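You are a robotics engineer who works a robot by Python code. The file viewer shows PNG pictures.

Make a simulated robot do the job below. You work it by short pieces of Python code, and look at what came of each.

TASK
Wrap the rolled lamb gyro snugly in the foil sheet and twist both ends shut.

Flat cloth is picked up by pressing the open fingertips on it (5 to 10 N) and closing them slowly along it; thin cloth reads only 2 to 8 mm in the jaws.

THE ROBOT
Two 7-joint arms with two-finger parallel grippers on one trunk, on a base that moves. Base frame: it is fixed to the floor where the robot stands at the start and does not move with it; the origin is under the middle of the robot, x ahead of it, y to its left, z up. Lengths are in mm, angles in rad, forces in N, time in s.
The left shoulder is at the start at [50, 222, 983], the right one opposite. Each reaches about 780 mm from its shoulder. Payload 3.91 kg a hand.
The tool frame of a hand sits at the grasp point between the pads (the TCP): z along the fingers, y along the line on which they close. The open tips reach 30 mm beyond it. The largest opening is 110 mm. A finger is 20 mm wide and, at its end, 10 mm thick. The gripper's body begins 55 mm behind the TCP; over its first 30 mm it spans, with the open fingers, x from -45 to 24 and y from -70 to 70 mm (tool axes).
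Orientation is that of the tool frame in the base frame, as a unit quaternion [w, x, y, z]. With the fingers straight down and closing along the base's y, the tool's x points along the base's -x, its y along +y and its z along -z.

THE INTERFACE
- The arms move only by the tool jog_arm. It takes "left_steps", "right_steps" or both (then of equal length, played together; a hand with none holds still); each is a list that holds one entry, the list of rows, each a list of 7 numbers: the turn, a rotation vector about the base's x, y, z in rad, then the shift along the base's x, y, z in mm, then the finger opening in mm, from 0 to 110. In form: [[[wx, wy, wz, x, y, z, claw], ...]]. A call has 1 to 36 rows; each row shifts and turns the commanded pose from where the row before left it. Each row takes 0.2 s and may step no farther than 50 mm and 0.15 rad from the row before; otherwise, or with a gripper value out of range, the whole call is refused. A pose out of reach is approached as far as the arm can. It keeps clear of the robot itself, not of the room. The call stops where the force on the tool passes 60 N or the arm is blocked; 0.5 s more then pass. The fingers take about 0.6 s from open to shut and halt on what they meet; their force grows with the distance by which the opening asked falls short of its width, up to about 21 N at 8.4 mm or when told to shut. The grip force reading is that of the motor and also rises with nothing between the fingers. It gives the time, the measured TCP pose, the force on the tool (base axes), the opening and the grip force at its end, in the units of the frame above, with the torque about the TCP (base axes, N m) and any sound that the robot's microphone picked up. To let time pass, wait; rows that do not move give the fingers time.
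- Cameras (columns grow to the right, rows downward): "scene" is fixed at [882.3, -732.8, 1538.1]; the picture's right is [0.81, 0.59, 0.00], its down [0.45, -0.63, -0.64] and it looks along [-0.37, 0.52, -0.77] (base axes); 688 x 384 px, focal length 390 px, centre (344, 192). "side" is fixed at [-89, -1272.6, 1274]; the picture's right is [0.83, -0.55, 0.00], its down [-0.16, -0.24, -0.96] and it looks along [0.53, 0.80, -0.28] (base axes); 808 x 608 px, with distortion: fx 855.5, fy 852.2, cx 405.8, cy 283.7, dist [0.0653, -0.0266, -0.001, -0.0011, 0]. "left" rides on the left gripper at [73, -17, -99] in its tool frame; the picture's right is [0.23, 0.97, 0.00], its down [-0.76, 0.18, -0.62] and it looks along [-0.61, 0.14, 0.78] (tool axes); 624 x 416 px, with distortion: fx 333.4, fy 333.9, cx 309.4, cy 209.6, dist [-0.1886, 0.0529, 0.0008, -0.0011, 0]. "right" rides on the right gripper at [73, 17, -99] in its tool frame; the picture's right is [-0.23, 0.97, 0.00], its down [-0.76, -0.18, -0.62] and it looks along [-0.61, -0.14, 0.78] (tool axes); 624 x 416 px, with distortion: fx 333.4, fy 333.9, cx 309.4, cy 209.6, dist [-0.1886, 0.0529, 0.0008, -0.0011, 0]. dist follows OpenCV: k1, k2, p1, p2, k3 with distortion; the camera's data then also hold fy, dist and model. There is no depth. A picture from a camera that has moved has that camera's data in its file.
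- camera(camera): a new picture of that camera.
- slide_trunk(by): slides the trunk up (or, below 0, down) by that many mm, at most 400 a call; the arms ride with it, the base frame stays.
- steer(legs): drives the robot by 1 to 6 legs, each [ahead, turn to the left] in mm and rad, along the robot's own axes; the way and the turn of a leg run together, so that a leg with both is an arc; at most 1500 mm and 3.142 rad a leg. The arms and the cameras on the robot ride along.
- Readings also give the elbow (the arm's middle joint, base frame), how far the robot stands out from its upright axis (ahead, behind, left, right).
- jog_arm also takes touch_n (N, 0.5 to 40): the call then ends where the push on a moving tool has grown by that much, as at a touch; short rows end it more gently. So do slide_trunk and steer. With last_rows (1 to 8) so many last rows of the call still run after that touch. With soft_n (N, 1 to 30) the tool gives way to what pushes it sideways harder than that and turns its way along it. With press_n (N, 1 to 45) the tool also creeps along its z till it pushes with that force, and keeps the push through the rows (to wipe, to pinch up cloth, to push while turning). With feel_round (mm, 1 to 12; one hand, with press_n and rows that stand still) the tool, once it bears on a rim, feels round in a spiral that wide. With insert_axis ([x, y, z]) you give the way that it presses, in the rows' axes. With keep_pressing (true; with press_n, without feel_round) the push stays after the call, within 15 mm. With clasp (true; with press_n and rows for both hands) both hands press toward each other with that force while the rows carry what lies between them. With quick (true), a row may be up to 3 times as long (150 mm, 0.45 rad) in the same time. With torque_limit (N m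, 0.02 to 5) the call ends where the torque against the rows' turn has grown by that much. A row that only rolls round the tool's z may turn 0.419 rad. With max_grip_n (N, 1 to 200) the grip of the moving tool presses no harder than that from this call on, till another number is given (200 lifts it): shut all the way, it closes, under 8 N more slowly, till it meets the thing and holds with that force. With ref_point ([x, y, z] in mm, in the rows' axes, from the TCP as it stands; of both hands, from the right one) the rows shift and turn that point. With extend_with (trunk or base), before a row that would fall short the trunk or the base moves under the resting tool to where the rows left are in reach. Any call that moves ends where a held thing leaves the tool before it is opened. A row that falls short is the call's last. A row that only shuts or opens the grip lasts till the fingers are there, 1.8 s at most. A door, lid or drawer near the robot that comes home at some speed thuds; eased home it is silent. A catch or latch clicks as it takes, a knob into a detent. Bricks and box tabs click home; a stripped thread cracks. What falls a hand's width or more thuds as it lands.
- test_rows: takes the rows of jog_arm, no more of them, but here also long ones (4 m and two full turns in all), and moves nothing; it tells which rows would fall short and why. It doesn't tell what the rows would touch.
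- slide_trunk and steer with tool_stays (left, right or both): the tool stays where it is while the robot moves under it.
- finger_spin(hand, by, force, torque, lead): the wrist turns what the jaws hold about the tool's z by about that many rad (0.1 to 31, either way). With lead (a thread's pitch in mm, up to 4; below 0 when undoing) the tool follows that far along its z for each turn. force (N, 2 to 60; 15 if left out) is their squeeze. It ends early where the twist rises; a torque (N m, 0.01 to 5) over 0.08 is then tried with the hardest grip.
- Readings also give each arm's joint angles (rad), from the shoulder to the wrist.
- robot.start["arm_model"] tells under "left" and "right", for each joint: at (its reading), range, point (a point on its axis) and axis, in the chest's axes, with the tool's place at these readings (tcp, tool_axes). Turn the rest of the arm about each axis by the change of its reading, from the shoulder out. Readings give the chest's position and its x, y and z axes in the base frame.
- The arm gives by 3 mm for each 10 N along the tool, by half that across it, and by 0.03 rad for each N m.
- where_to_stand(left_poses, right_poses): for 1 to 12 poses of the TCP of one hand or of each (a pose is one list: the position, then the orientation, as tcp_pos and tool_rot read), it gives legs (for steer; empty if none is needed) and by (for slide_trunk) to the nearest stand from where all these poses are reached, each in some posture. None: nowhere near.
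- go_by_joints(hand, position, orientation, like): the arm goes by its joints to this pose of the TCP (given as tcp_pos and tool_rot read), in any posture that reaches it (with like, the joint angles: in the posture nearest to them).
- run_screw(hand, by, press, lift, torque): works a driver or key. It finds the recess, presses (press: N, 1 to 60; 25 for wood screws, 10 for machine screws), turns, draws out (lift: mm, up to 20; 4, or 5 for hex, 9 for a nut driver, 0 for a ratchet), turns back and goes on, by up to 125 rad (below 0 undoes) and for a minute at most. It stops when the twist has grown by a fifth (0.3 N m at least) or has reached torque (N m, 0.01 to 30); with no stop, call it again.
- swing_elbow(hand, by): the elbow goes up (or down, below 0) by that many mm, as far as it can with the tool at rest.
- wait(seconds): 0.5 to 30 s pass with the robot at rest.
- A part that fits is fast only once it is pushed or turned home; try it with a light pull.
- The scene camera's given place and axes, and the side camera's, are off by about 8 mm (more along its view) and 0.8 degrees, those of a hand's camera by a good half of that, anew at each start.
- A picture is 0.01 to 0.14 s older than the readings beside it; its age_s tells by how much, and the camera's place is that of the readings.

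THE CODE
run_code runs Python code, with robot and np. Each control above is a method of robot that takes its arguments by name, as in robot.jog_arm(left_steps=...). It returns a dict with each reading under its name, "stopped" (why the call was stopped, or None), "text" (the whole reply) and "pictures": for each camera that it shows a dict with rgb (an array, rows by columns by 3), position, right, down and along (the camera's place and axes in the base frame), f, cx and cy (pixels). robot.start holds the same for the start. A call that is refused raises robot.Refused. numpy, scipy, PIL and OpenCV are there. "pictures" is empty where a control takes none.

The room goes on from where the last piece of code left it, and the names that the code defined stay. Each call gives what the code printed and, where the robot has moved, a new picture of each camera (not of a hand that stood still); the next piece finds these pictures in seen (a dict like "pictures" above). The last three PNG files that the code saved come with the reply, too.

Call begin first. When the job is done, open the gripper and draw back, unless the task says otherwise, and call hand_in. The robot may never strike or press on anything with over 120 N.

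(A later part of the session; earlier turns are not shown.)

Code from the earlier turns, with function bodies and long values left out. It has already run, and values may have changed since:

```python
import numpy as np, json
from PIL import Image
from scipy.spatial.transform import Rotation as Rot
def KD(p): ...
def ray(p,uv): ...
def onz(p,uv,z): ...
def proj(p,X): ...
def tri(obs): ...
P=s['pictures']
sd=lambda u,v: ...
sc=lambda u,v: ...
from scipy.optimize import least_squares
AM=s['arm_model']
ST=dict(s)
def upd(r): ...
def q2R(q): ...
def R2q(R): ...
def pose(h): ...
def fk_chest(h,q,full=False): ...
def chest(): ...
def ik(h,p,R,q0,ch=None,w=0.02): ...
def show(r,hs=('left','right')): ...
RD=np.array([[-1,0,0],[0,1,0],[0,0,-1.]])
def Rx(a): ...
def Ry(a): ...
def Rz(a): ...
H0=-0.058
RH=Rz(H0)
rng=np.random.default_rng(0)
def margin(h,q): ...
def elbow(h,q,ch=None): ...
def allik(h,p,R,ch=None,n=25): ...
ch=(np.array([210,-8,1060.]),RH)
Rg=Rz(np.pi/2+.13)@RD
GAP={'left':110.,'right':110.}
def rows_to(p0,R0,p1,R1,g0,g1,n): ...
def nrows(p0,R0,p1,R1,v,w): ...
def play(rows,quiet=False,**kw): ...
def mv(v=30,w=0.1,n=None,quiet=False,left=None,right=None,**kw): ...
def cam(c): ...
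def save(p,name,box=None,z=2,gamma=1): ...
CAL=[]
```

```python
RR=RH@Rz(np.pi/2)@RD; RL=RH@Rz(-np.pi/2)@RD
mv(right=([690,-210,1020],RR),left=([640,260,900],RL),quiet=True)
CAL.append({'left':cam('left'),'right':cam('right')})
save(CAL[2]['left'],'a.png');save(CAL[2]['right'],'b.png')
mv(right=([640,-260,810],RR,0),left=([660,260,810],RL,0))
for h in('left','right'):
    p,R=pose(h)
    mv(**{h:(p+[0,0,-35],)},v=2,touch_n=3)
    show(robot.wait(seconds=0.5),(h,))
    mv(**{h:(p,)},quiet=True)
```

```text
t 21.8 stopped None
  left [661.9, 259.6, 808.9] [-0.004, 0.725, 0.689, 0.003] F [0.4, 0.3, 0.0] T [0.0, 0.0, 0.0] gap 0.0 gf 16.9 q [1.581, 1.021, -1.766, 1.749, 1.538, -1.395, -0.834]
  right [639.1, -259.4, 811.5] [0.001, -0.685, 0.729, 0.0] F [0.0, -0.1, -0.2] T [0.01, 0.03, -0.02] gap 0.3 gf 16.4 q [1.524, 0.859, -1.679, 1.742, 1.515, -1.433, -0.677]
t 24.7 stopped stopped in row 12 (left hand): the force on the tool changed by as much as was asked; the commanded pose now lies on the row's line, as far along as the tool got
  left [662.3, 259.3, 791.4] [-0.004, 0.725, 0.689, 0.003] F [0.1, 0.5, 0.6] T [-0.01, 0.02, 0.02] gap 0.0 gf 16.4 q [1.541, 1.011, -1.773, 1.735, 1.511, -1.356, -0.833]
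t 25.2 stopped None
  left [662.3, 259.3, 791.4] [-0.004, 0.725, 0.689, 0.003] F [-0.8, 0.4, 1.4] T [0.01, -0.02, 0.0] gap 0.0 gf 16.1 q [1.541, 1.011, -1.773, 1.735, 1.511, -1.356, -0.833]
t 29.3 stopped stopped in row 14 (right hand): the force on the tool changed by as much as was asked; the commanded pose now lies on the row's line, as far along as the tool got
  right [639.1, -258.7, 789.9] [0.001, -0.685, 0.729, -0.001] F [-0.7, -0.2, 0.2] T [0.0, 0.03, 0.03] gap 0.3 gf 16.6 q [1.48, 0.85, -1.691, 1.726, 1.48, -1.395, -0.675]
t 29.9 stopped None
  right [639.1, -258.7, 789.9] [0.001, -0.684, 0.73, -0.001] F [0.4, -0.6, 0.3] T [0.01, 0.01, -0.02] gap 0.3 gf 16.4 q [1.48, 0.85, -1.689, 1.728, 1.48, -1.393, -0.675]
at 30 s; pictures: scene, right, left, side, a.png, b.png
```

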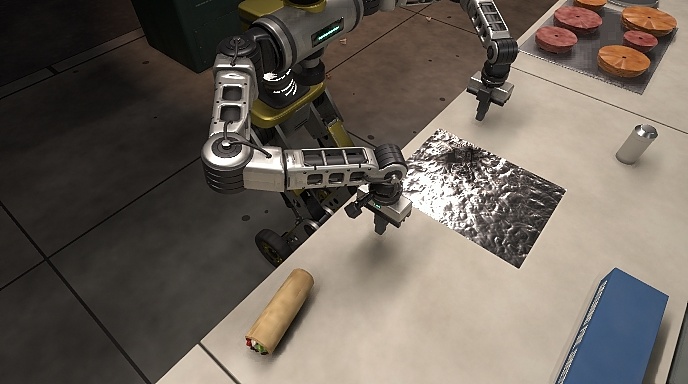

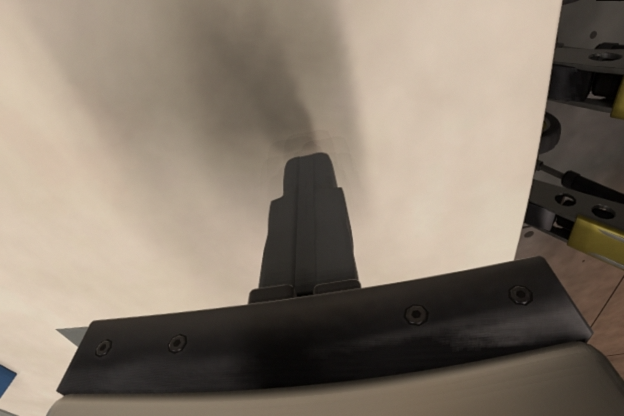

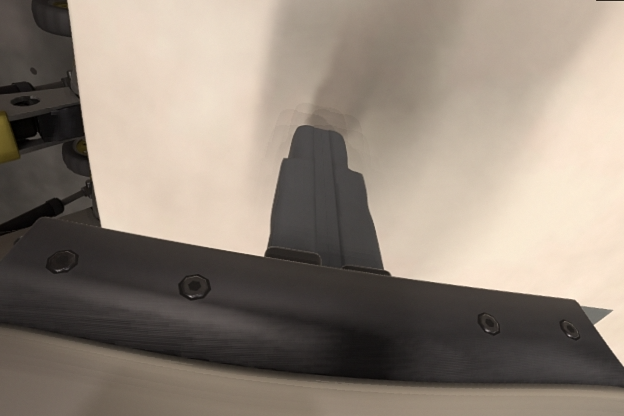

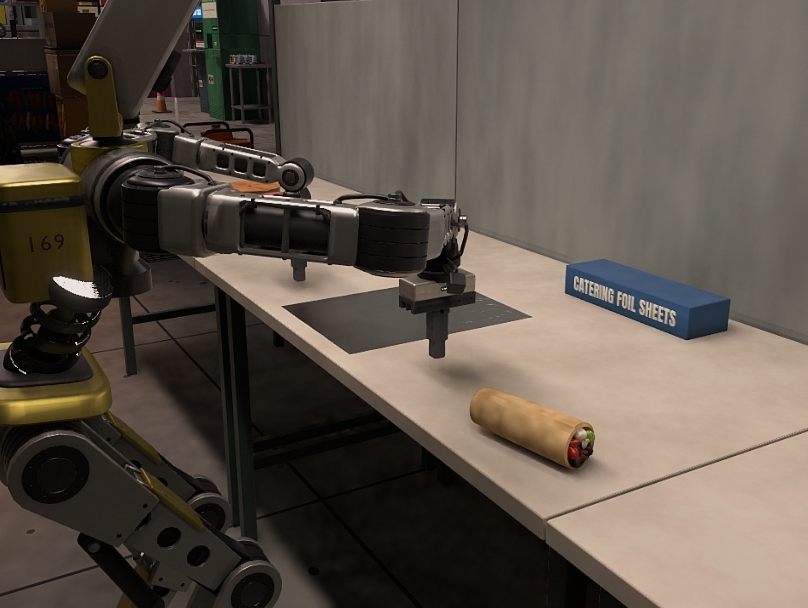

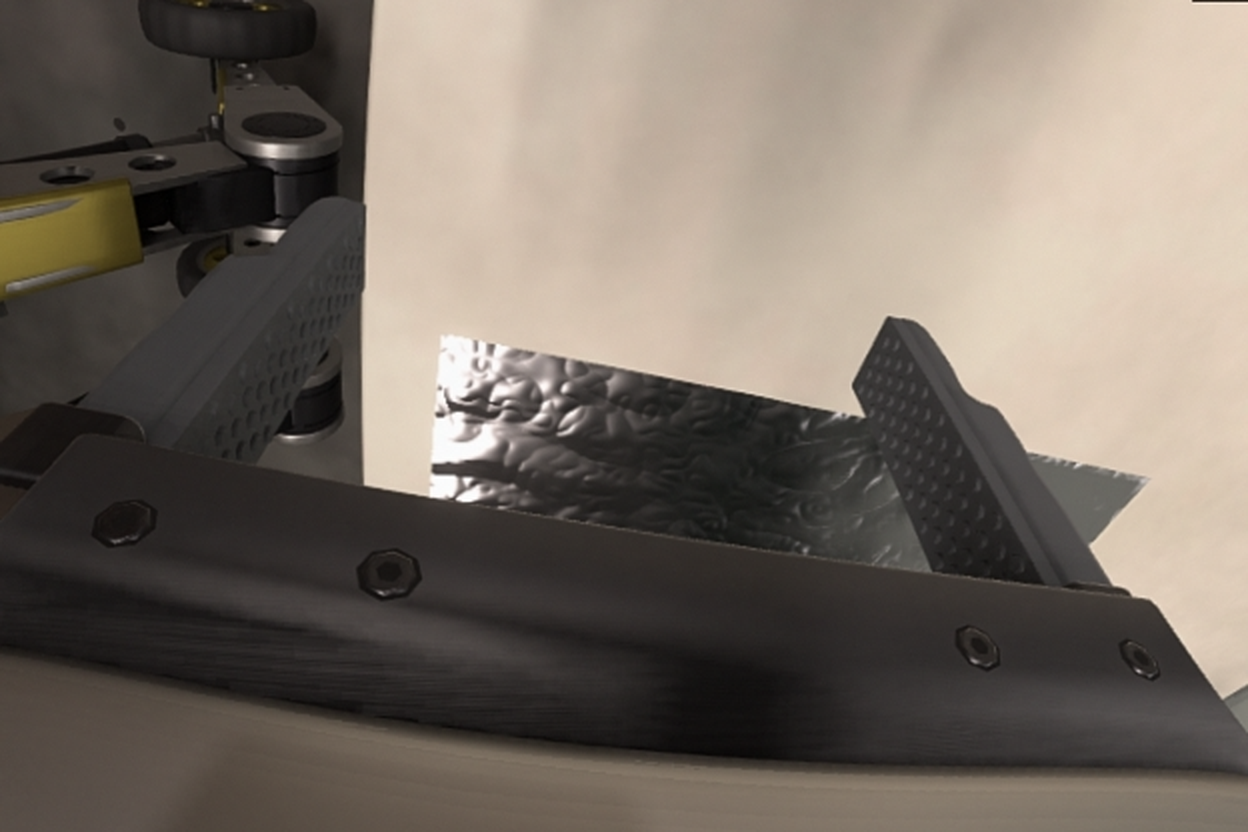

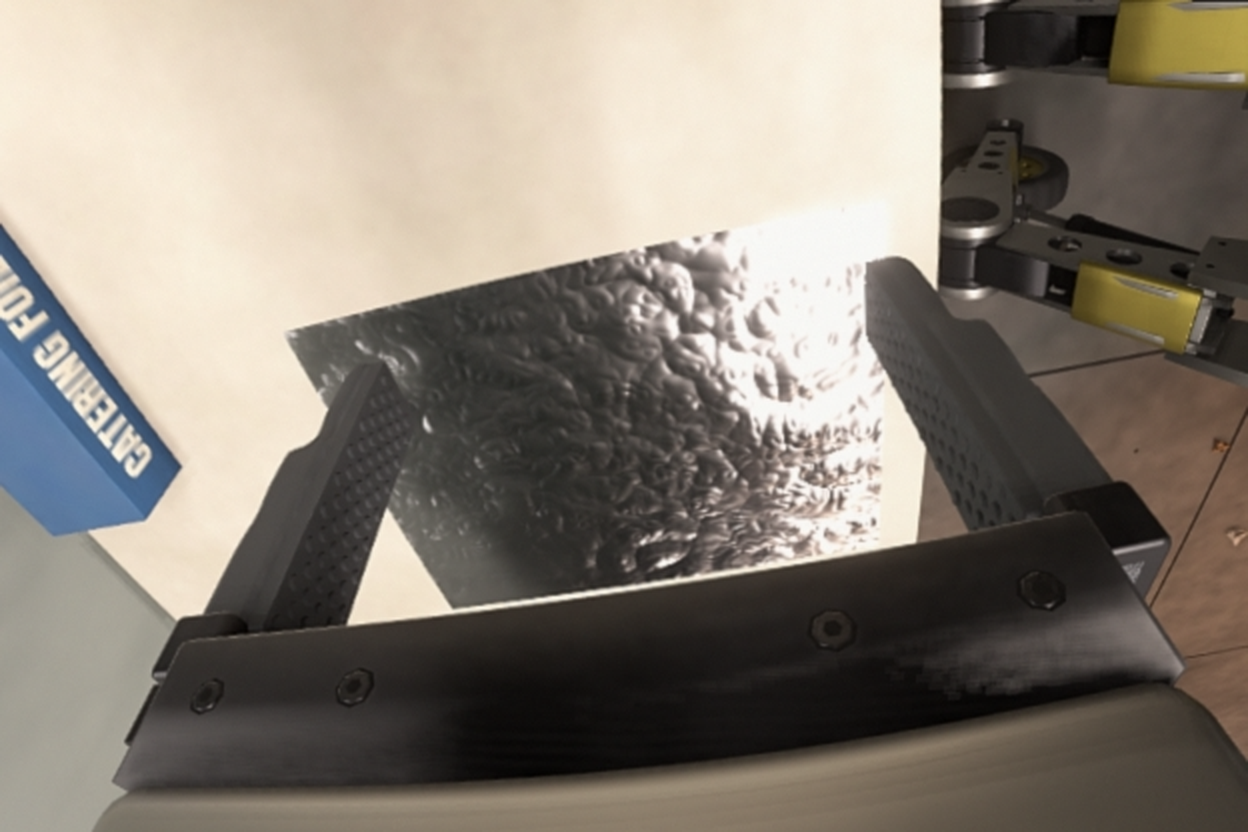

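```python
ZT=760.3
def corr(p,d):
    q=dict(p);R=np.array([p['right'],p['down'],p['along']]).T
    q['position']=np.array(p['position'])+R@d[:3];R2=R@Rot.from_rotvec(d[3:]).as_matrix()
    q['right'],q['down'],q['along']=R2.T;return q
obs=[('scene',P['scene'],dict(NL=(439,128),NR=(380.5,186.5),FR=(519.5,268),FL=(567,190.5))),
('side',P['side'],dict(NL=sd(205,390),NR=sd(376,510),FR=sd(831,417),FL=sd(617,322))),
('left',P['left'],dict(NL=(308,141),NR=(52,81))),
('left',CAL[0]['left'],dict(NR=(220,226),FL=(603,81))),
('left',CAL[1]['left'],dict(NL=(177,44),FL=(488,120),NR=(176,239.5),FR=(400,274))),
('left',CAL[2]['left'],dict(NL=(220.5,167.5),FL=(575,239))),
('right',CAL[2]['right'],dict(FR=(143,166),NR=(444,101),FL=(227,304),NL=(439,272)))]
fix=[]
for h,lst in(('right',[((10,-55,30),(191.5,181)),((-10,-55,30),(207.5,211)),((10,55,30),(432.5,131)),((-10,55,30),(433,170))]),('left',[((10,55,30),(445,158.5)),((-10,55,30),(426,192)),((10,-55,30),(183,102)),((-10,-55,30),(183,143))])):
    for c in CAL[:3]:
      p=c[h]
      for a,uv in lst: fix.append((h,p,p['tp']+p['tR']@np.array(a),uv,0.3))
tr=pose('right')[0]-[0,0,30];tl=pose('left')[0]-[0,0,30]
fix+=[('scene',P['scene'],tr,(379,232),.5),('scene',P['scene'],tl,(480,118),.5),('side',P['side'],tr,(437,356),.5),('side',P['side'],tl,(299,279),.5)]
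names=['scene','side','left','right']
def corners(x):
    c=np.array([x[0],x[1],ZT+.5]);R=Rz(x[2])
    return {k:c+R@np.array([a*x[3]/2,b*x[4]/2,0]) for k,(a,b) in dict(NL=(-1,1),NR=(-1,-1),FR=(1,-1),FL=(1,1)).items()}
def res(x):
    C=corners(x);D={n:x[5+6*i:11+6*i] for i,n in enumerate(names)};r=[]
    for n,p,o in obs:
        q=corr(p,D[n])
        for k,uv in o.items(): r+=list(proj(q,C[k])[0]-uv)
    for n,p,X,uv,w in fix: r+=list(w*(proj(corr(p,D[n]),X)[0]-uv))
    for n in names:
        sg=1 if n in('scene','side') else .55
        r+=list(D[n][:3]/(8*sg))+list(D[n][3:]/(.014*sg))
    return np.array(r)
o=least_squares(res,np.r_[765,15,-.06,380,300,np.zeros(24)],x_scale=np.r_[1,1,.001,1,1,[1,1,1,.001,.001,.001]*4])
print(o.x[:5]);DC={n:o.x[5+6*i:11+6*i] for i,n in enumerate(names)}
for n in names: print(n,DC[n].round(4))
print(res(o.x).round(1));print(corners(o.x))
cc=lambda n,p:corr(p,DC[n])
p=cc('right',CAL[1]['right'])
for uv in [(271,76),(345,55),(322,230),(369,218)]: print(onz(p,uv,789).round(1))
p=cc('right',CAL[2]['right']);print([onz(p,uv,ZT).round(1) for uv in[(471,10),(470,130),(460,265)]])
p=cc('left',CAL[2]['left']);print([onz(p,uv,ZT).round(1) for uv in[(186,10),(182,90),(182,240)]])
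```

```text
[ 7.56767146e+02  1.22758038e+01 -6.21292464e-02  3.78343372e+02
  2.97837633e+02]
scene [ 1.40390e+00 -5.29640e+00  1.14903e+01  1.17000e-02 -3.70000e-03
 -1.30000e-03]
side [ 3.4480e-01  1.7811e+00 -4.4257e+00 -2.9000e-03  1.0000e-04  1.8000e-03]
left [-4.63380e+00  2.49150e+00  1.06174e+01 -2.30000e-03  2.20000e-03
  3.40000e-03]
right [-8.9790e-01 -7.8680e+00 -2.4964e+00 -1.0900e-02 -3.7000e-03 -1.2000e-03]
[ 0.7  0.5  0.5 -0.2 -0.6  0.3 -0.4 -0.9 -0.4 -0.2 -0.3 -0.1  0.4  0.1
 -0.2 -0.3  0.2 -0.2 -0.6 -0.5  0.3 -0.6  0.9 -0.6 -0.1  1.1 -0.1  0.6
  0.7 -0.2 -1.2  1.   0.2 -0.1 -0.3 -0.2 -1.   0.7 -0.   1.1  0.  -0.6
  0.7  0.2 -0.6 -0.6 -0.2  0.1 -0.7 -0.3 -0.5 -0.3  0.7 -0.8  1.  -0.
  1.  -0.6  1.  -0.5 -0.2 -0.1  0.2  0.5 -0.7  0.1 -0.5  0.1  0.  -0.7
  0.1  0.1  1.4 -0.3  1.   0.7  0.  -0.6  0.   0.3  0.2 -0.6 -0.1  0.5
 -1.3 -0.4 -1.2  0.4 -0.4 -0.  -0.6  0.9  0.5 -0.3 -0.4  0.7  0.5  0.4
  0.5  0.6  0.2 -0.7  1.4  0.8 -0.3 -0.1  0.   0.2 -0.6 -0.2  0.   0.1
 -1.1  0.6  2.4 -0.3  0.3  0.4 -0.2 -1.8 -0.6 -1.4 -0.5 -0.2]
{'NL': array([577.2067113, 172.6528306, 760.8      ]), 'NR': array([ 558.71418597, -124.61015409,  760.8       ]), 'FR': array([ 936.32758158, -148.10122307,  760.8       ]), 'FL': array([954.82010691, 149.16176161, 760.8       ])}
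[ 628.1 -606.3  789. ]
[ 570.3 -616.9  789. ]
[ 601.5 -441.5  789. ]
[ 552.  -453.4  789. ]
[array([ 521.4, -217.4,  760.3]), array([528.7, -81. , 760.3]), array([542.2, 166.1, 760.3])]
[array([550.4, 290.1, 760.3]), array([547.1, 234.6, 760.3]), array([538.3,  81.3, 760.3])]
at 30 s; pictures: none, as the robot has not moved
```

```python
O=np.array([535.2,25,ZT])
W=lambda u,v,z:O+RH@np.array([u,v,z],float)
U=lambda X:(RH.T@(np.array(X)-O)).round(1)
mv(left=(W(120,300,200),RL,110),right=(W(110,-200,120),RR,80),quiet=True)
show(robot.steer(legs=[[50,0]]),())
mv(right=(W(222,0,45),RR),quiet=True)
mv(right=(W(222,0,25),RR),v=1.5,touch_n=2.5)
r=play({'right':[[0,0,0,0,0,0,80]]*4},press_n=5)
r=play({'right':[[0,0,-0.04,0,0,0,80]]*8},press_n=5)
print(U(pose('right')[0]))
```

```text
t 33.4 stopped None
t 38.6 stopped stopped in row 14 (right hand): the force on the tool changed by as much as was asked; the commanded pose now lies on the row's line, as far along as the tool got
  right [758.3, 13.8, 790.9] [0.001, -0.689, 0.725, -0.001] F [0.7, 0.3, -0.3] T [0.01, 0.01, 0.05] gap 79.2 gf 0.1 q [1.45, -0.075, -1.66, 0.951, 1.517, -1.436, -0.541]
t 39.7 stopped None
  right [757.9, 13.6, 790.8] [0.0, -0.689, 0.725, -0.001] F [0.1, -0.7, 3.6] T [0.0, 0.03, 0.02] gap 79.2 gf 0.0 q [1.45, -0.075, -1.658, 0.951, 1.517, -1.438, -0.543]
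t 41.6 stopped None
  right [758.4, 13.4, 790.8] [0.001, -0.566, 0.824, 0.001] F [0.1, 0.2, 6.5] T [0.0, 0.05, 0.09] gap 79.1 gf 0.1 q [1.44, -0.072, -1.639, 0.953, 1.499, -1.445, -0.23]
[223.5   1.4  30.5]
at 42 s; pictures: scene, right, left, side
```

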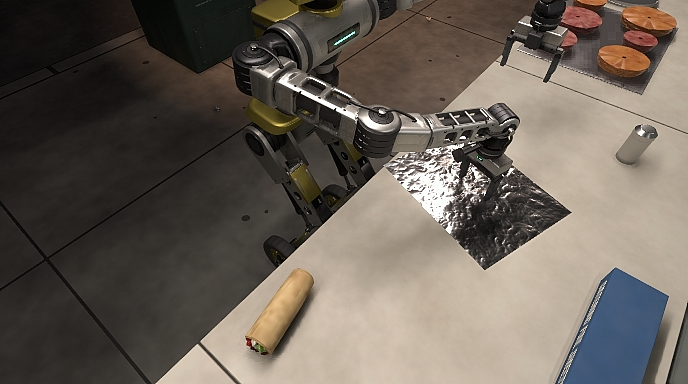

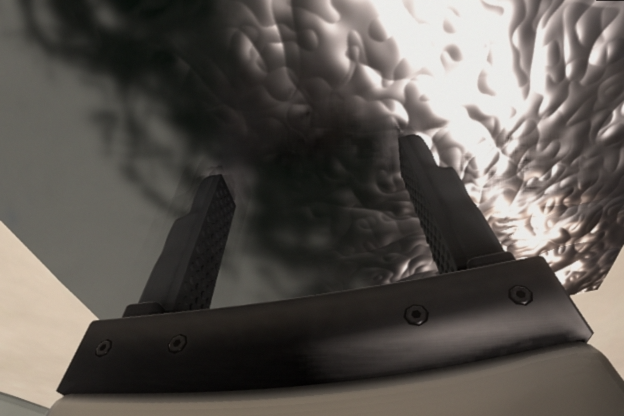

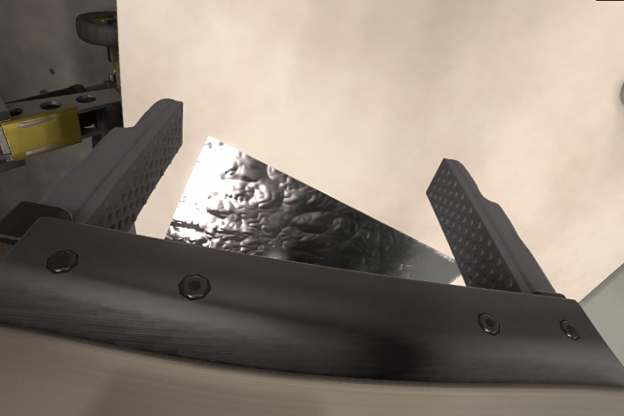

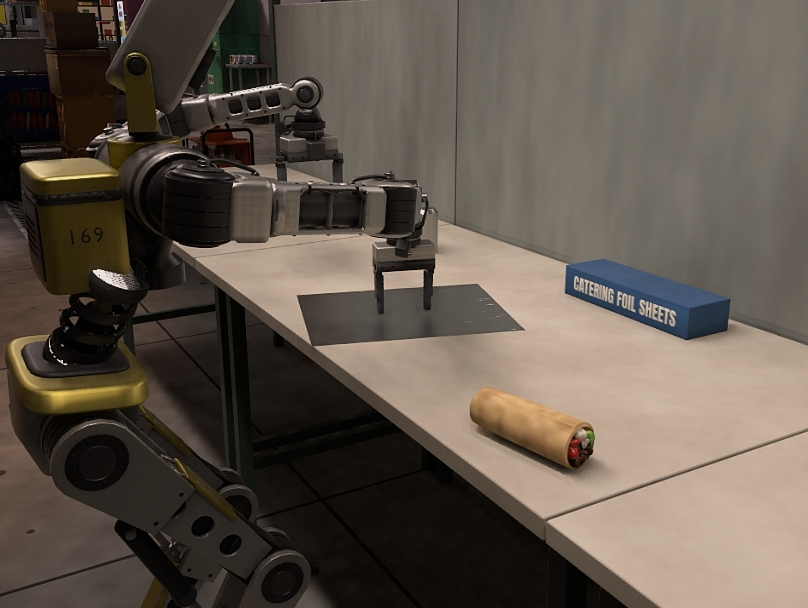

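```python
r=play({'right':[[0,0,-0.0435,0,0,0,80]]*8},press_n=5,quiet=True)
d=RH@np.array([-5,0,0.])
r=play({'right':[[0,0,0,*map(float,d),80]]*9},press_n=5)
print(U(pose('right')[0]))
p=cam('side');save(p,'a.png',(220,230,560,400),4)
```

```text
t 45.9 stopped None
  right [712.4, 16.2, 789.8] [0.003, -0.412, 0.911, 0.002] F [1.4, 0.9, 6.1] T [0.03, 0.08, -0.03] gap 79.1 gf 0.0 q [1.421, 0.023, -1.621, 1.236, 1.443, -1.464, 0.314]
[177.4   1.5  29.5]
at 46 s; pictures: scene, right, side, a.png
```

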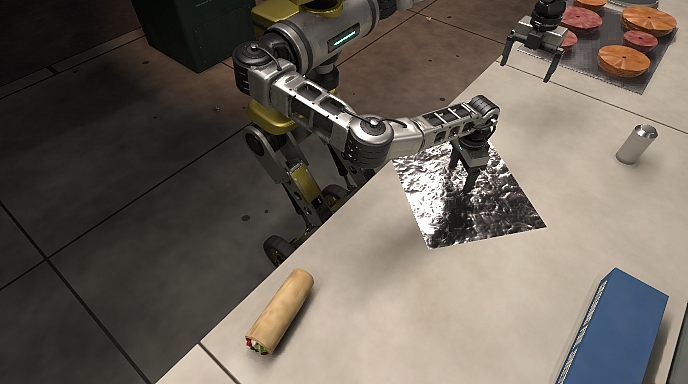

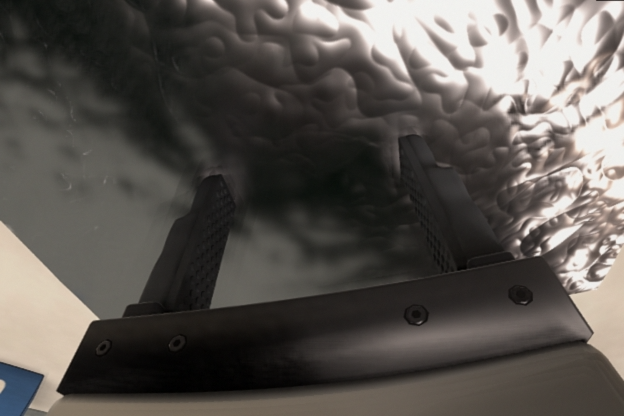

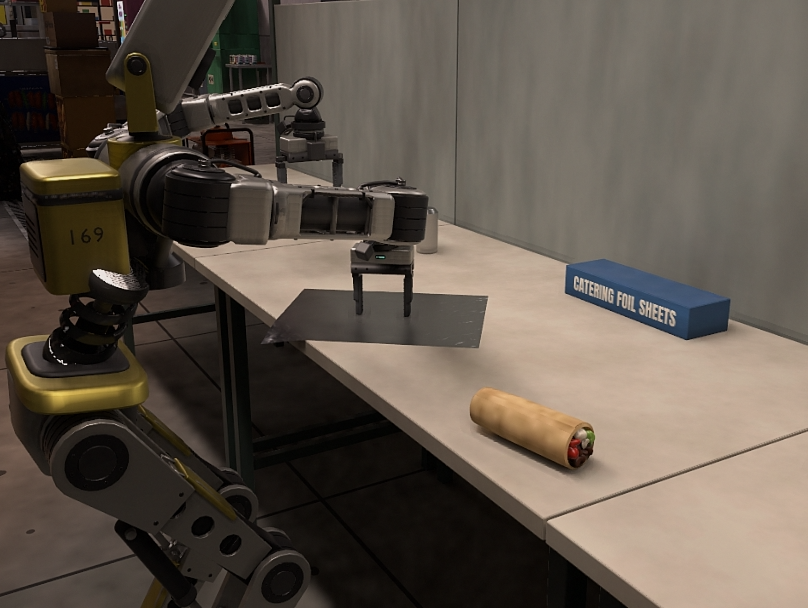

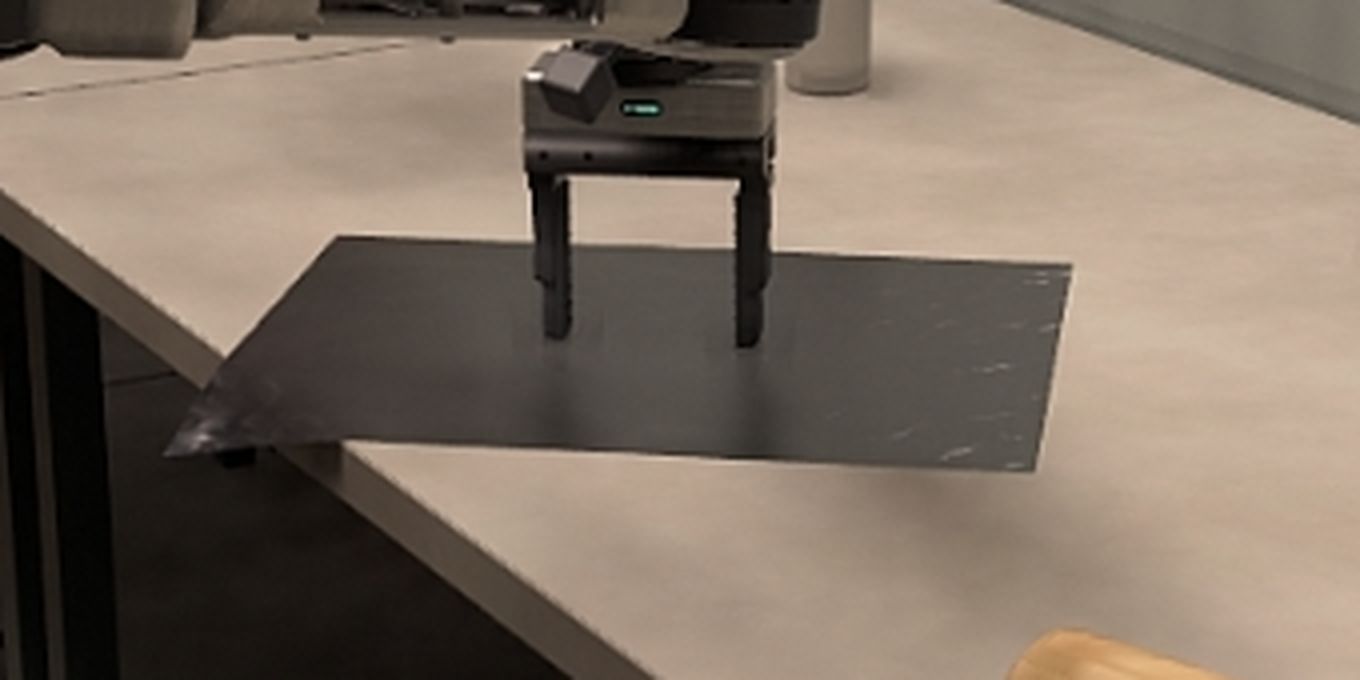

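```python
r=play({'right':[[0,0,0,*map(float,-d),80]]*9},press_n=5,quiet=True)
r=play({'right':[[0,0,-0.9/18,0,0,0,80]]*18},press_n=5)
p,R=pose('right');print(U(p),Rot.from_matrix(R@RR.T).as_rotvec())
p=cam('side');save(p,'a.png',(220,230,560,400),4)
```

```text
t 52.0 stopped None
  right [757.6, 14.4, 790.5] [0.005, 0.02, 1.0, 0.0] F [0.6, 0.1, 4.1] T [-0.05, 0.07, 0.06] gap 79.1 gf 0.0 q [1.384, -0.068, -1.536, 0.963, 1.386, -1.499, 1.016]
[222.6   2.3  30.2] [ 0.00760274 -0.008057   -1.55277692]
at 52 s; pictures: scene, right, side, a.png
```

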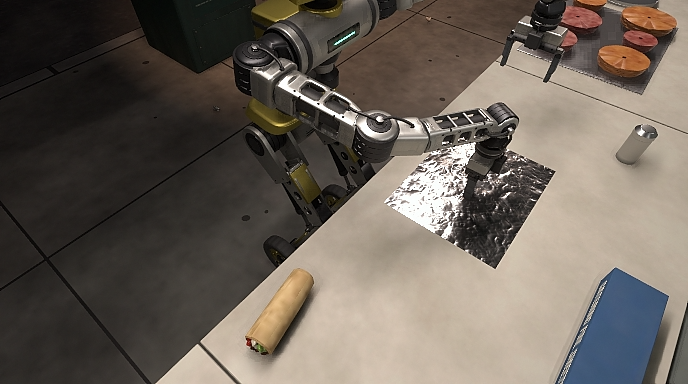

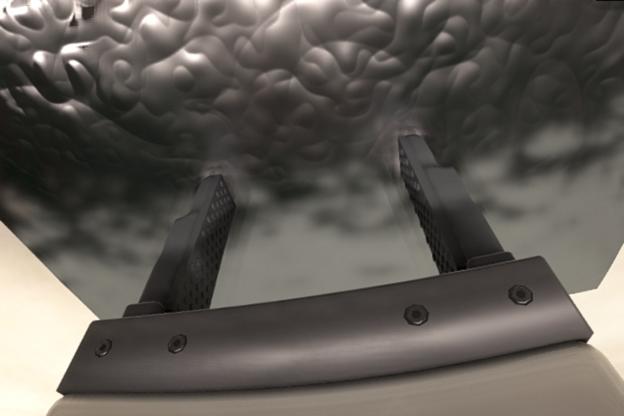

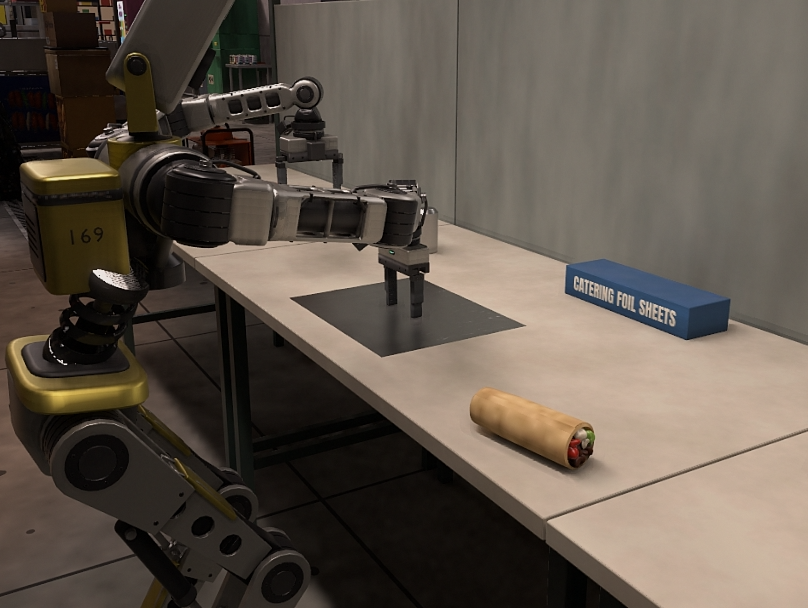

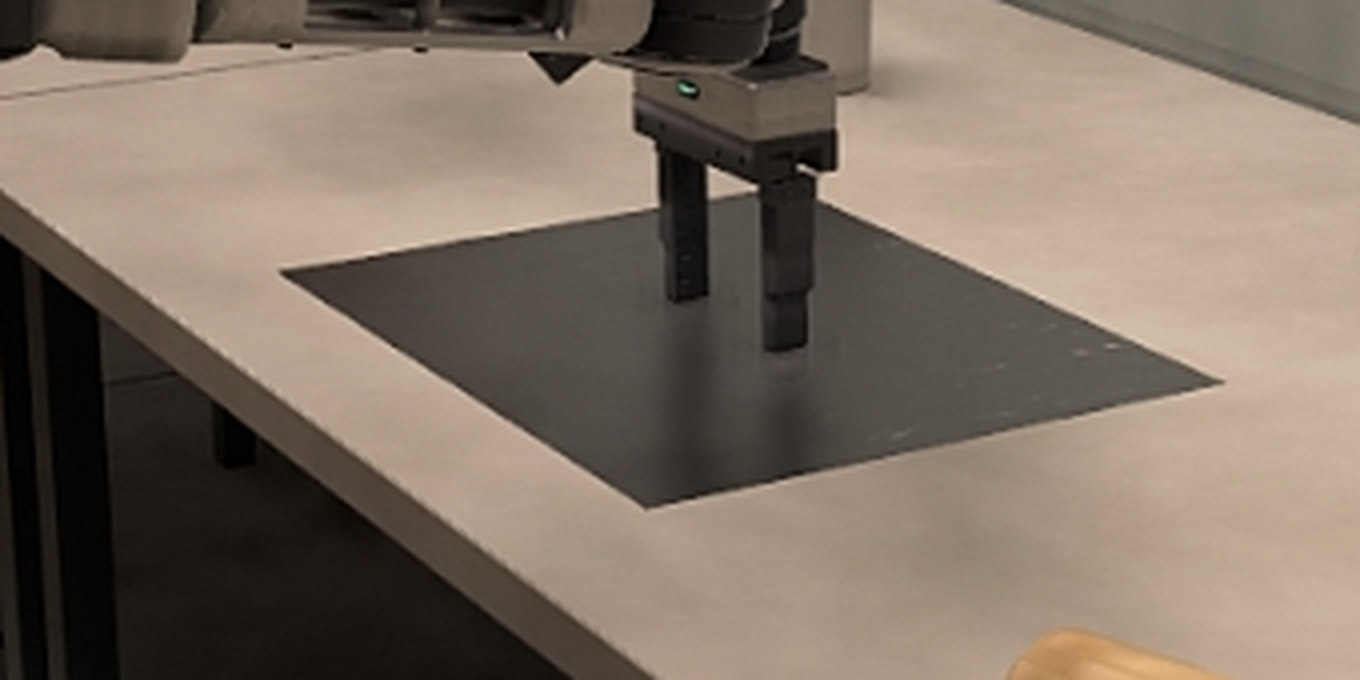

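```python
ps=cc('side',p)
cs=[U(onz(ps,(220+a/4,230+b/4),ZT+.5)) for a,b in[(279,271),(647,509),(1226,381)]];print(cs)
pc=cc('scene',seen['scene']);print([U(onz(pc,uv,ZT+.5)) for uv in[(384,203),(496,268),(555,172)]])
ang=np.arctan2(cs[0][0]-cs[1][0],cs[0][1]-cs[1][1]);print(ang)
un=(cs[0][0]+cs[1][0])/2
d=RH@np.array([(-25-un)/18,0,0.])
r=play({'right':[[0,0,float(ang/18),*map(float,d),80]]*18},press_n=4)
p0,R0=pose('right')
mv(right=(p0+[0,0,12],),v=4,quiet=True)
mv(right=(W(60,-280,200),RR,110),left=(W(60,230,230),RL,110))
a=cam('left');b=cam('right');save(a,'a.png');save(b,'b.png')
```

```text
[array([ 67.2, 190.3,   0.5]), array([  70. , -187.7,    0.5]), array([ 371.3, -181. ,    0.5])]
[array([  70.9, -188.4,    0.5]), array([ 371. , -181.1,    0.5]), array([365.7, 191.3,   0.5])]
-0.007407271931165028
t 56.0 stopped None
  right [663.6, 19.2, 790.9] [0.002, 0.026, 1.0, 0.0] F [0.4, 0.4, 3.8] T [-0.03, -0.02, -0.02] gap 79.2 gf 0.1 q [1.339, 0.075, -1.543, 1.468, 1.333, -1.557, 1.382]
t 60.4 stopped None
  left [607.2, 250.7, 992.4] [0.001, 0.728, 0.686, 0.001] F [0.7, -0.4, 0.2] T [0.0, -0.01, 0.01] gap 110.1 gf 0.1 q [1.916, 1.216, -1.508, 2.117, 1.88, -1.833, -0.627]
  right [576.5, -257.4, 960.8] [0.0, -0.686, 0.727, 0.0] F [0.4, -0.2, 0.8] T [0.02, -0.02, 0.0] gap 108.5 gf 0.0 q [1.562, 1.052, -1.21, 2.182, 1.777, -1.861, -0.412]
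at 60 s; pictures: scene, right, left, side, a.png, b.png
```

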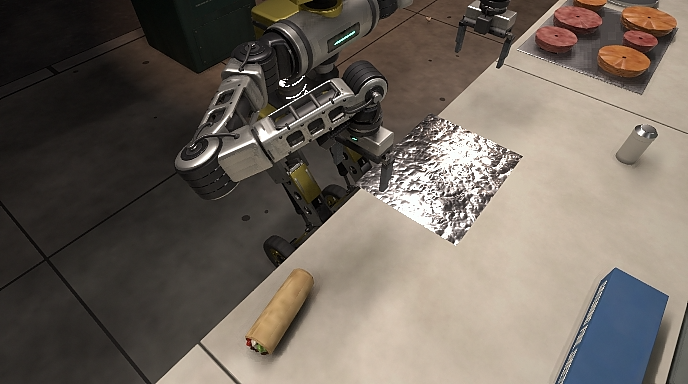

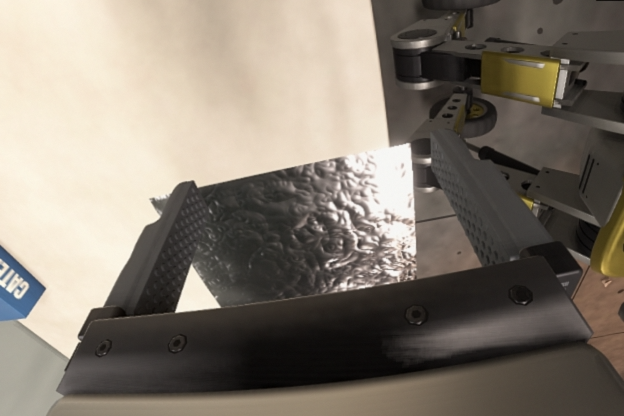

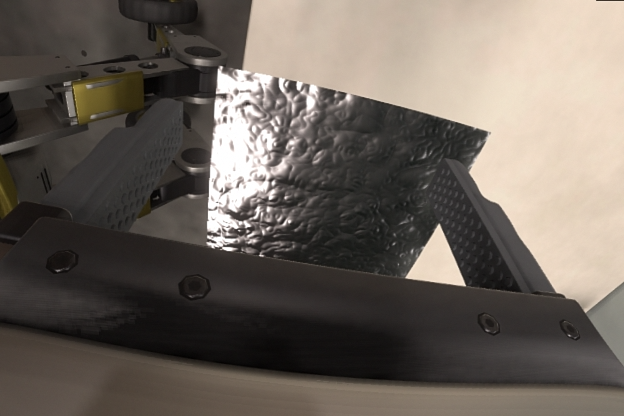

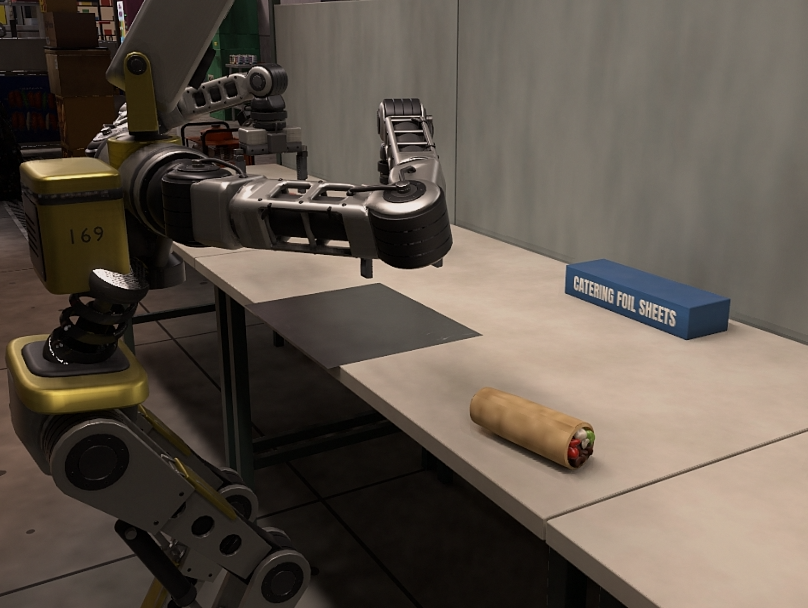

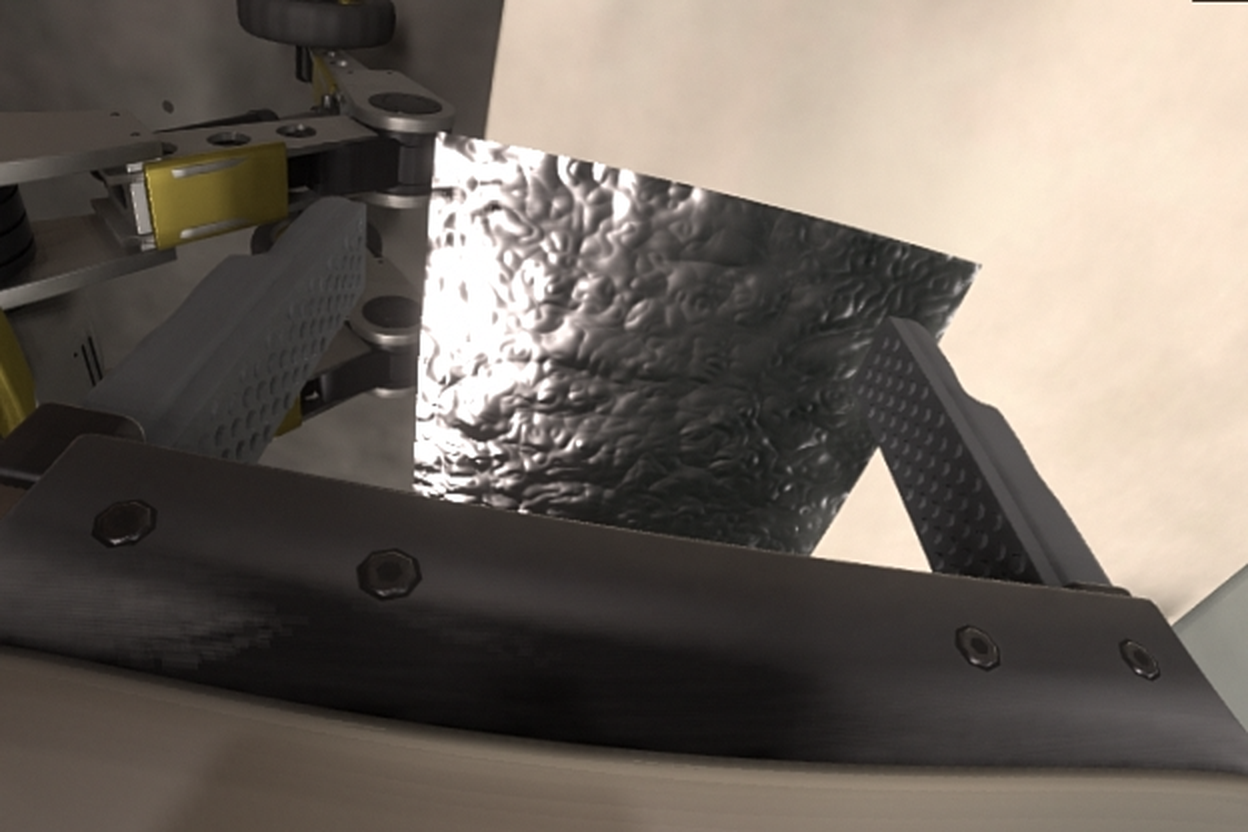

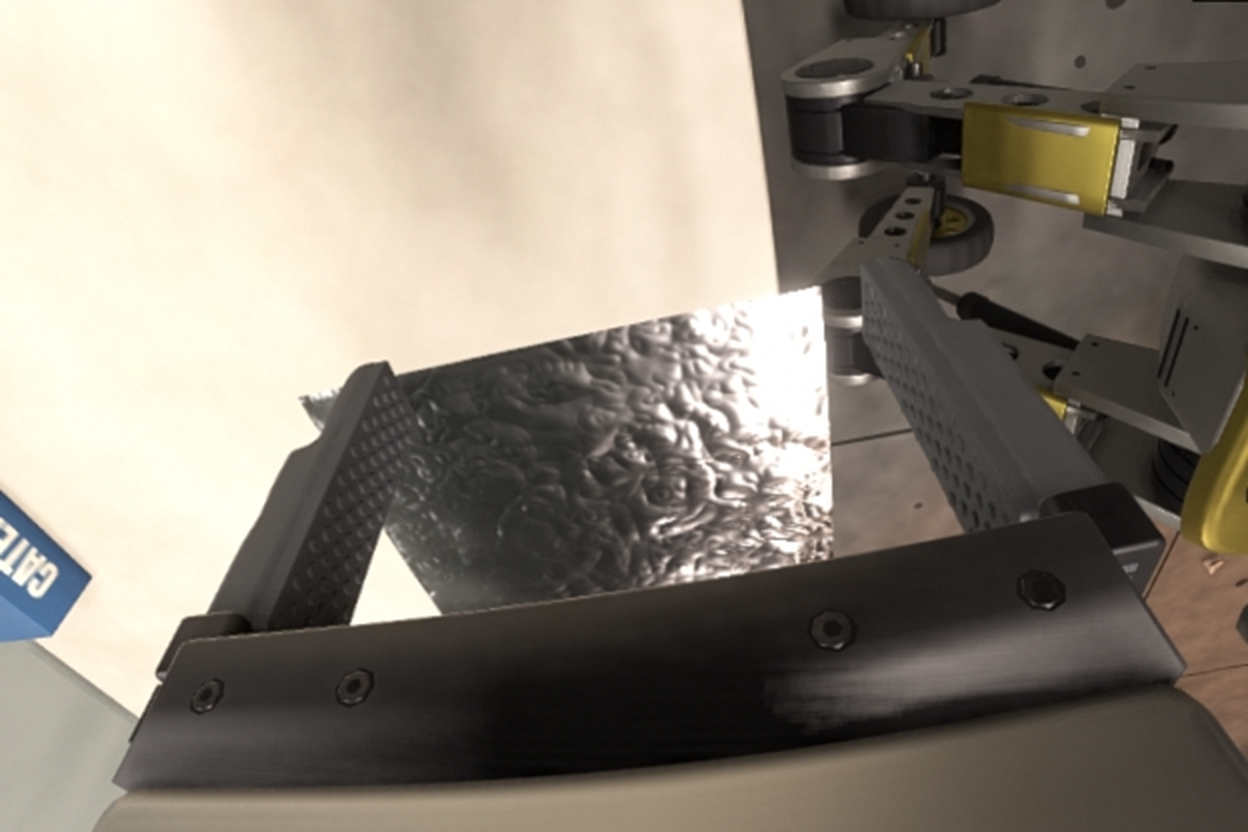

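```python
a2=cc('left',a);b2=cc('right',b)
print([U(onz(a2,uv,ZT+.5)) for uv in[(218.5,66),(491,132),(243,70),(207,245)]])
print([U(onz(b2,uv,ZT+.5)) for uv in[(411,143),(149,199),(389,146),(416,278)]])
Rg=Rz(np.pi/2+.134)@RD
G0=np.array([588,-531,789.])
mv(right=(G0+[0,0,110],Rg,100),quiet=True)
mv(right=(G0+[0,0,45],Rg,100),v=15)
c=cam('right');save(c,'a.png')
```

```text
[array([-23.8, 194.5,   0.5]), array([274.4, 194.5,   0.5]), array([1.000e-01, 1.951e+02, 5.000e-01]), array([-23.6, -50.3,   0.5])]
[array([ -23.1, -186.4,    0.5]), array([ 275.2, -183.3,    0.5]), array([  -0.6, -187.6,    0.5]), array([-22.4,  30.2,   0.5])]
t 64.5 stopped None
  right [587.8, -531.7, 834.2] [0.003, 0.754, -0.657, 0.003] F [0.0, -0.2, 0.5] T [0.01, 0.0, 0.01] gap 100.2 gf 0.1 q [1.19, 1.529, -1.29, 1.674, 1.538, -1.473, -1.621]
at 64 s; pictures: scene, right, side, a.png
```

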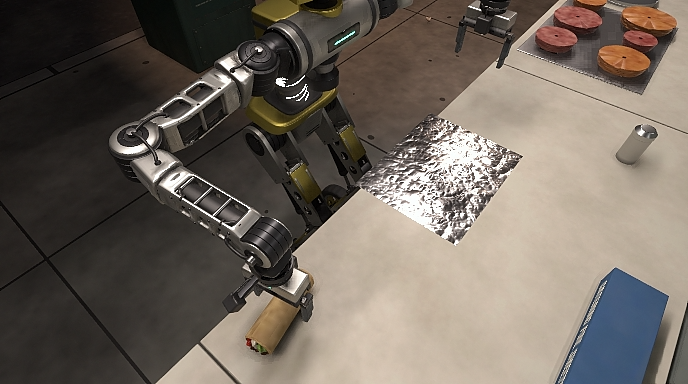

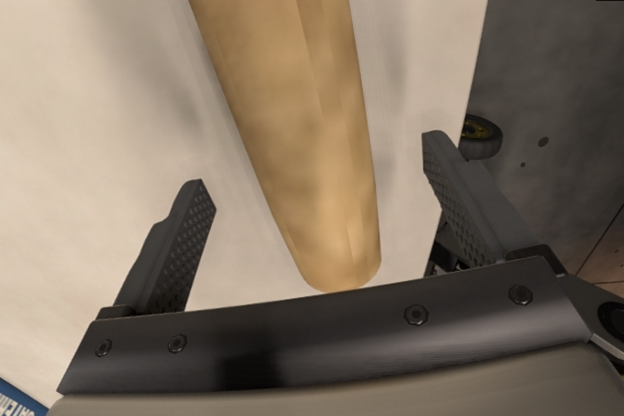

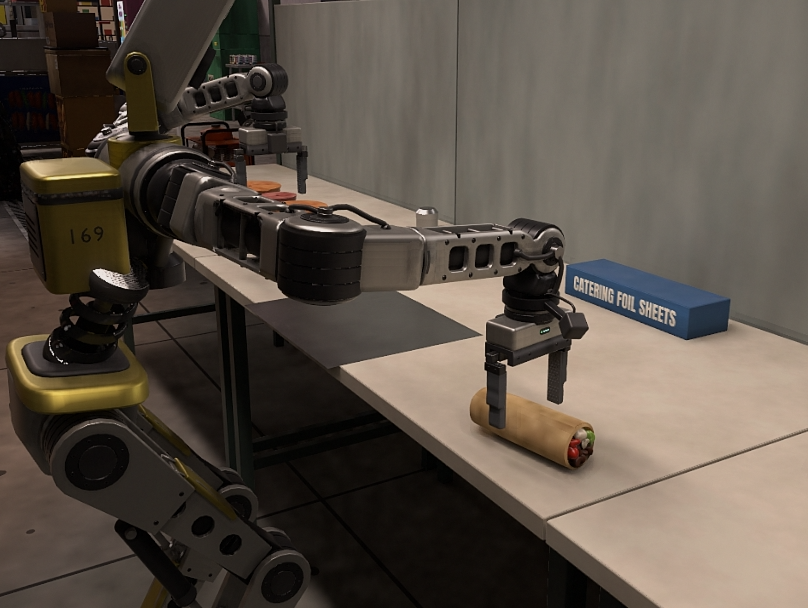

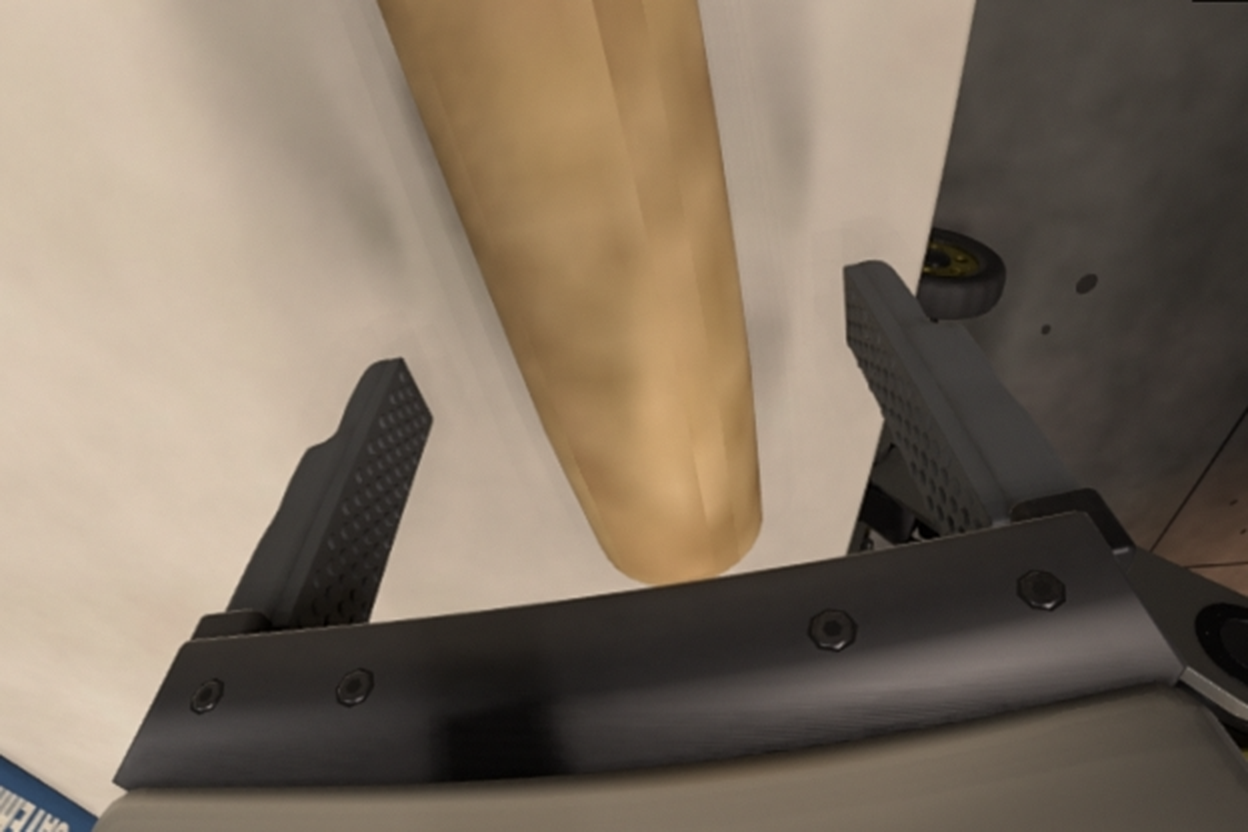

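```python
c2=cc('right',c);p0,R0=pose('right')
for uv in[(189,0),(303,280),(349,0),(381,260)]: print((R0.T@(onz(c2,uv,790)-p0)).round(1))
mv(right=(G0+[0,0,11],Rg,80),v=6,touch_n=5)
def grip(g,hs=('right',),n=1,quiet=False,**kw):
    return play({h:[[0,0,0,0,0,0,float(GAP[h]+(g-GAP[h])*(i+1)/n)] for i in range(n)] for h in hs},quiet,**kw)
grip(0,max_grip_n=8)
show(robot.wait(seconds=0.6),('right',))
mv(right=(G0+[0,0,60],Rg),v=10)
show(robot.wait(seconds=0.6),('right',))
```

```text
[ 78.3 -30.7  44.8]
[-88.7 -27.1  43.4]
[62.9 28.3 44.8]
[-81.2  24.5  43.5]
t 66.2 stopped None
  right [587.7, -529.4, 799.8] [-0.001, 0.753, -0.658, 0.0] F [-0.6, 0.5, 0.4] T [0.01, -0.01, -0.03] gap 80.2 gf 0.1 q [1.127, 1.508, -1.326, 1.646, 1.531, -1.374, -1.628]
t 67.8 stopped None
  right [588.6, -530.0, 800.1] [-0.002, 0.752, -0.66, 0.0] F [0.7, 0.2, 0.2] T [0.01, 0.01, -0.03] gap 58.8 gf 7.3 q [1.126, 1.51, -1.326, 1.649, 1.531, -1.372, -1.621]
t 68.4 stopped None
  right [588.6, -530.0, 800.1] [-0.002, 0.752, -0.66, 0.0] F [0.0, -0.2, 0.0] T [-0.1, 0.01, 0.02] gap 59.1 gf 6.7 q [1.127, 1.51, -1.326, 1.649, 1.531, -1.374, -1.621]
t 69.9 stopped None
  right [585.7, -531.3, 847.7] [-0.002, 0.752, -0.66, -0.001] F [0.0, 0.0, -3.7] T [0.04, 0.02, -0.01] gap 59.1 gf 6.9 q [1.192, 1.536, -1.244, 1.672, 1.555, -1.517, -1.628]
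t 70.5 stopped None
  right [586.0, -531.2, 847.6] [-0.003, 0.752, -0.66, 0.0] F [-0.7, -0.3, -2.6] T [0.03, 0.0, 0.06] gap 59.1 gf 7.0 q [1.192, 1.536, -1.244, 1.67, 1.555, -1.517, -1.628]
at 70 s; pictures: scene, right, side
```

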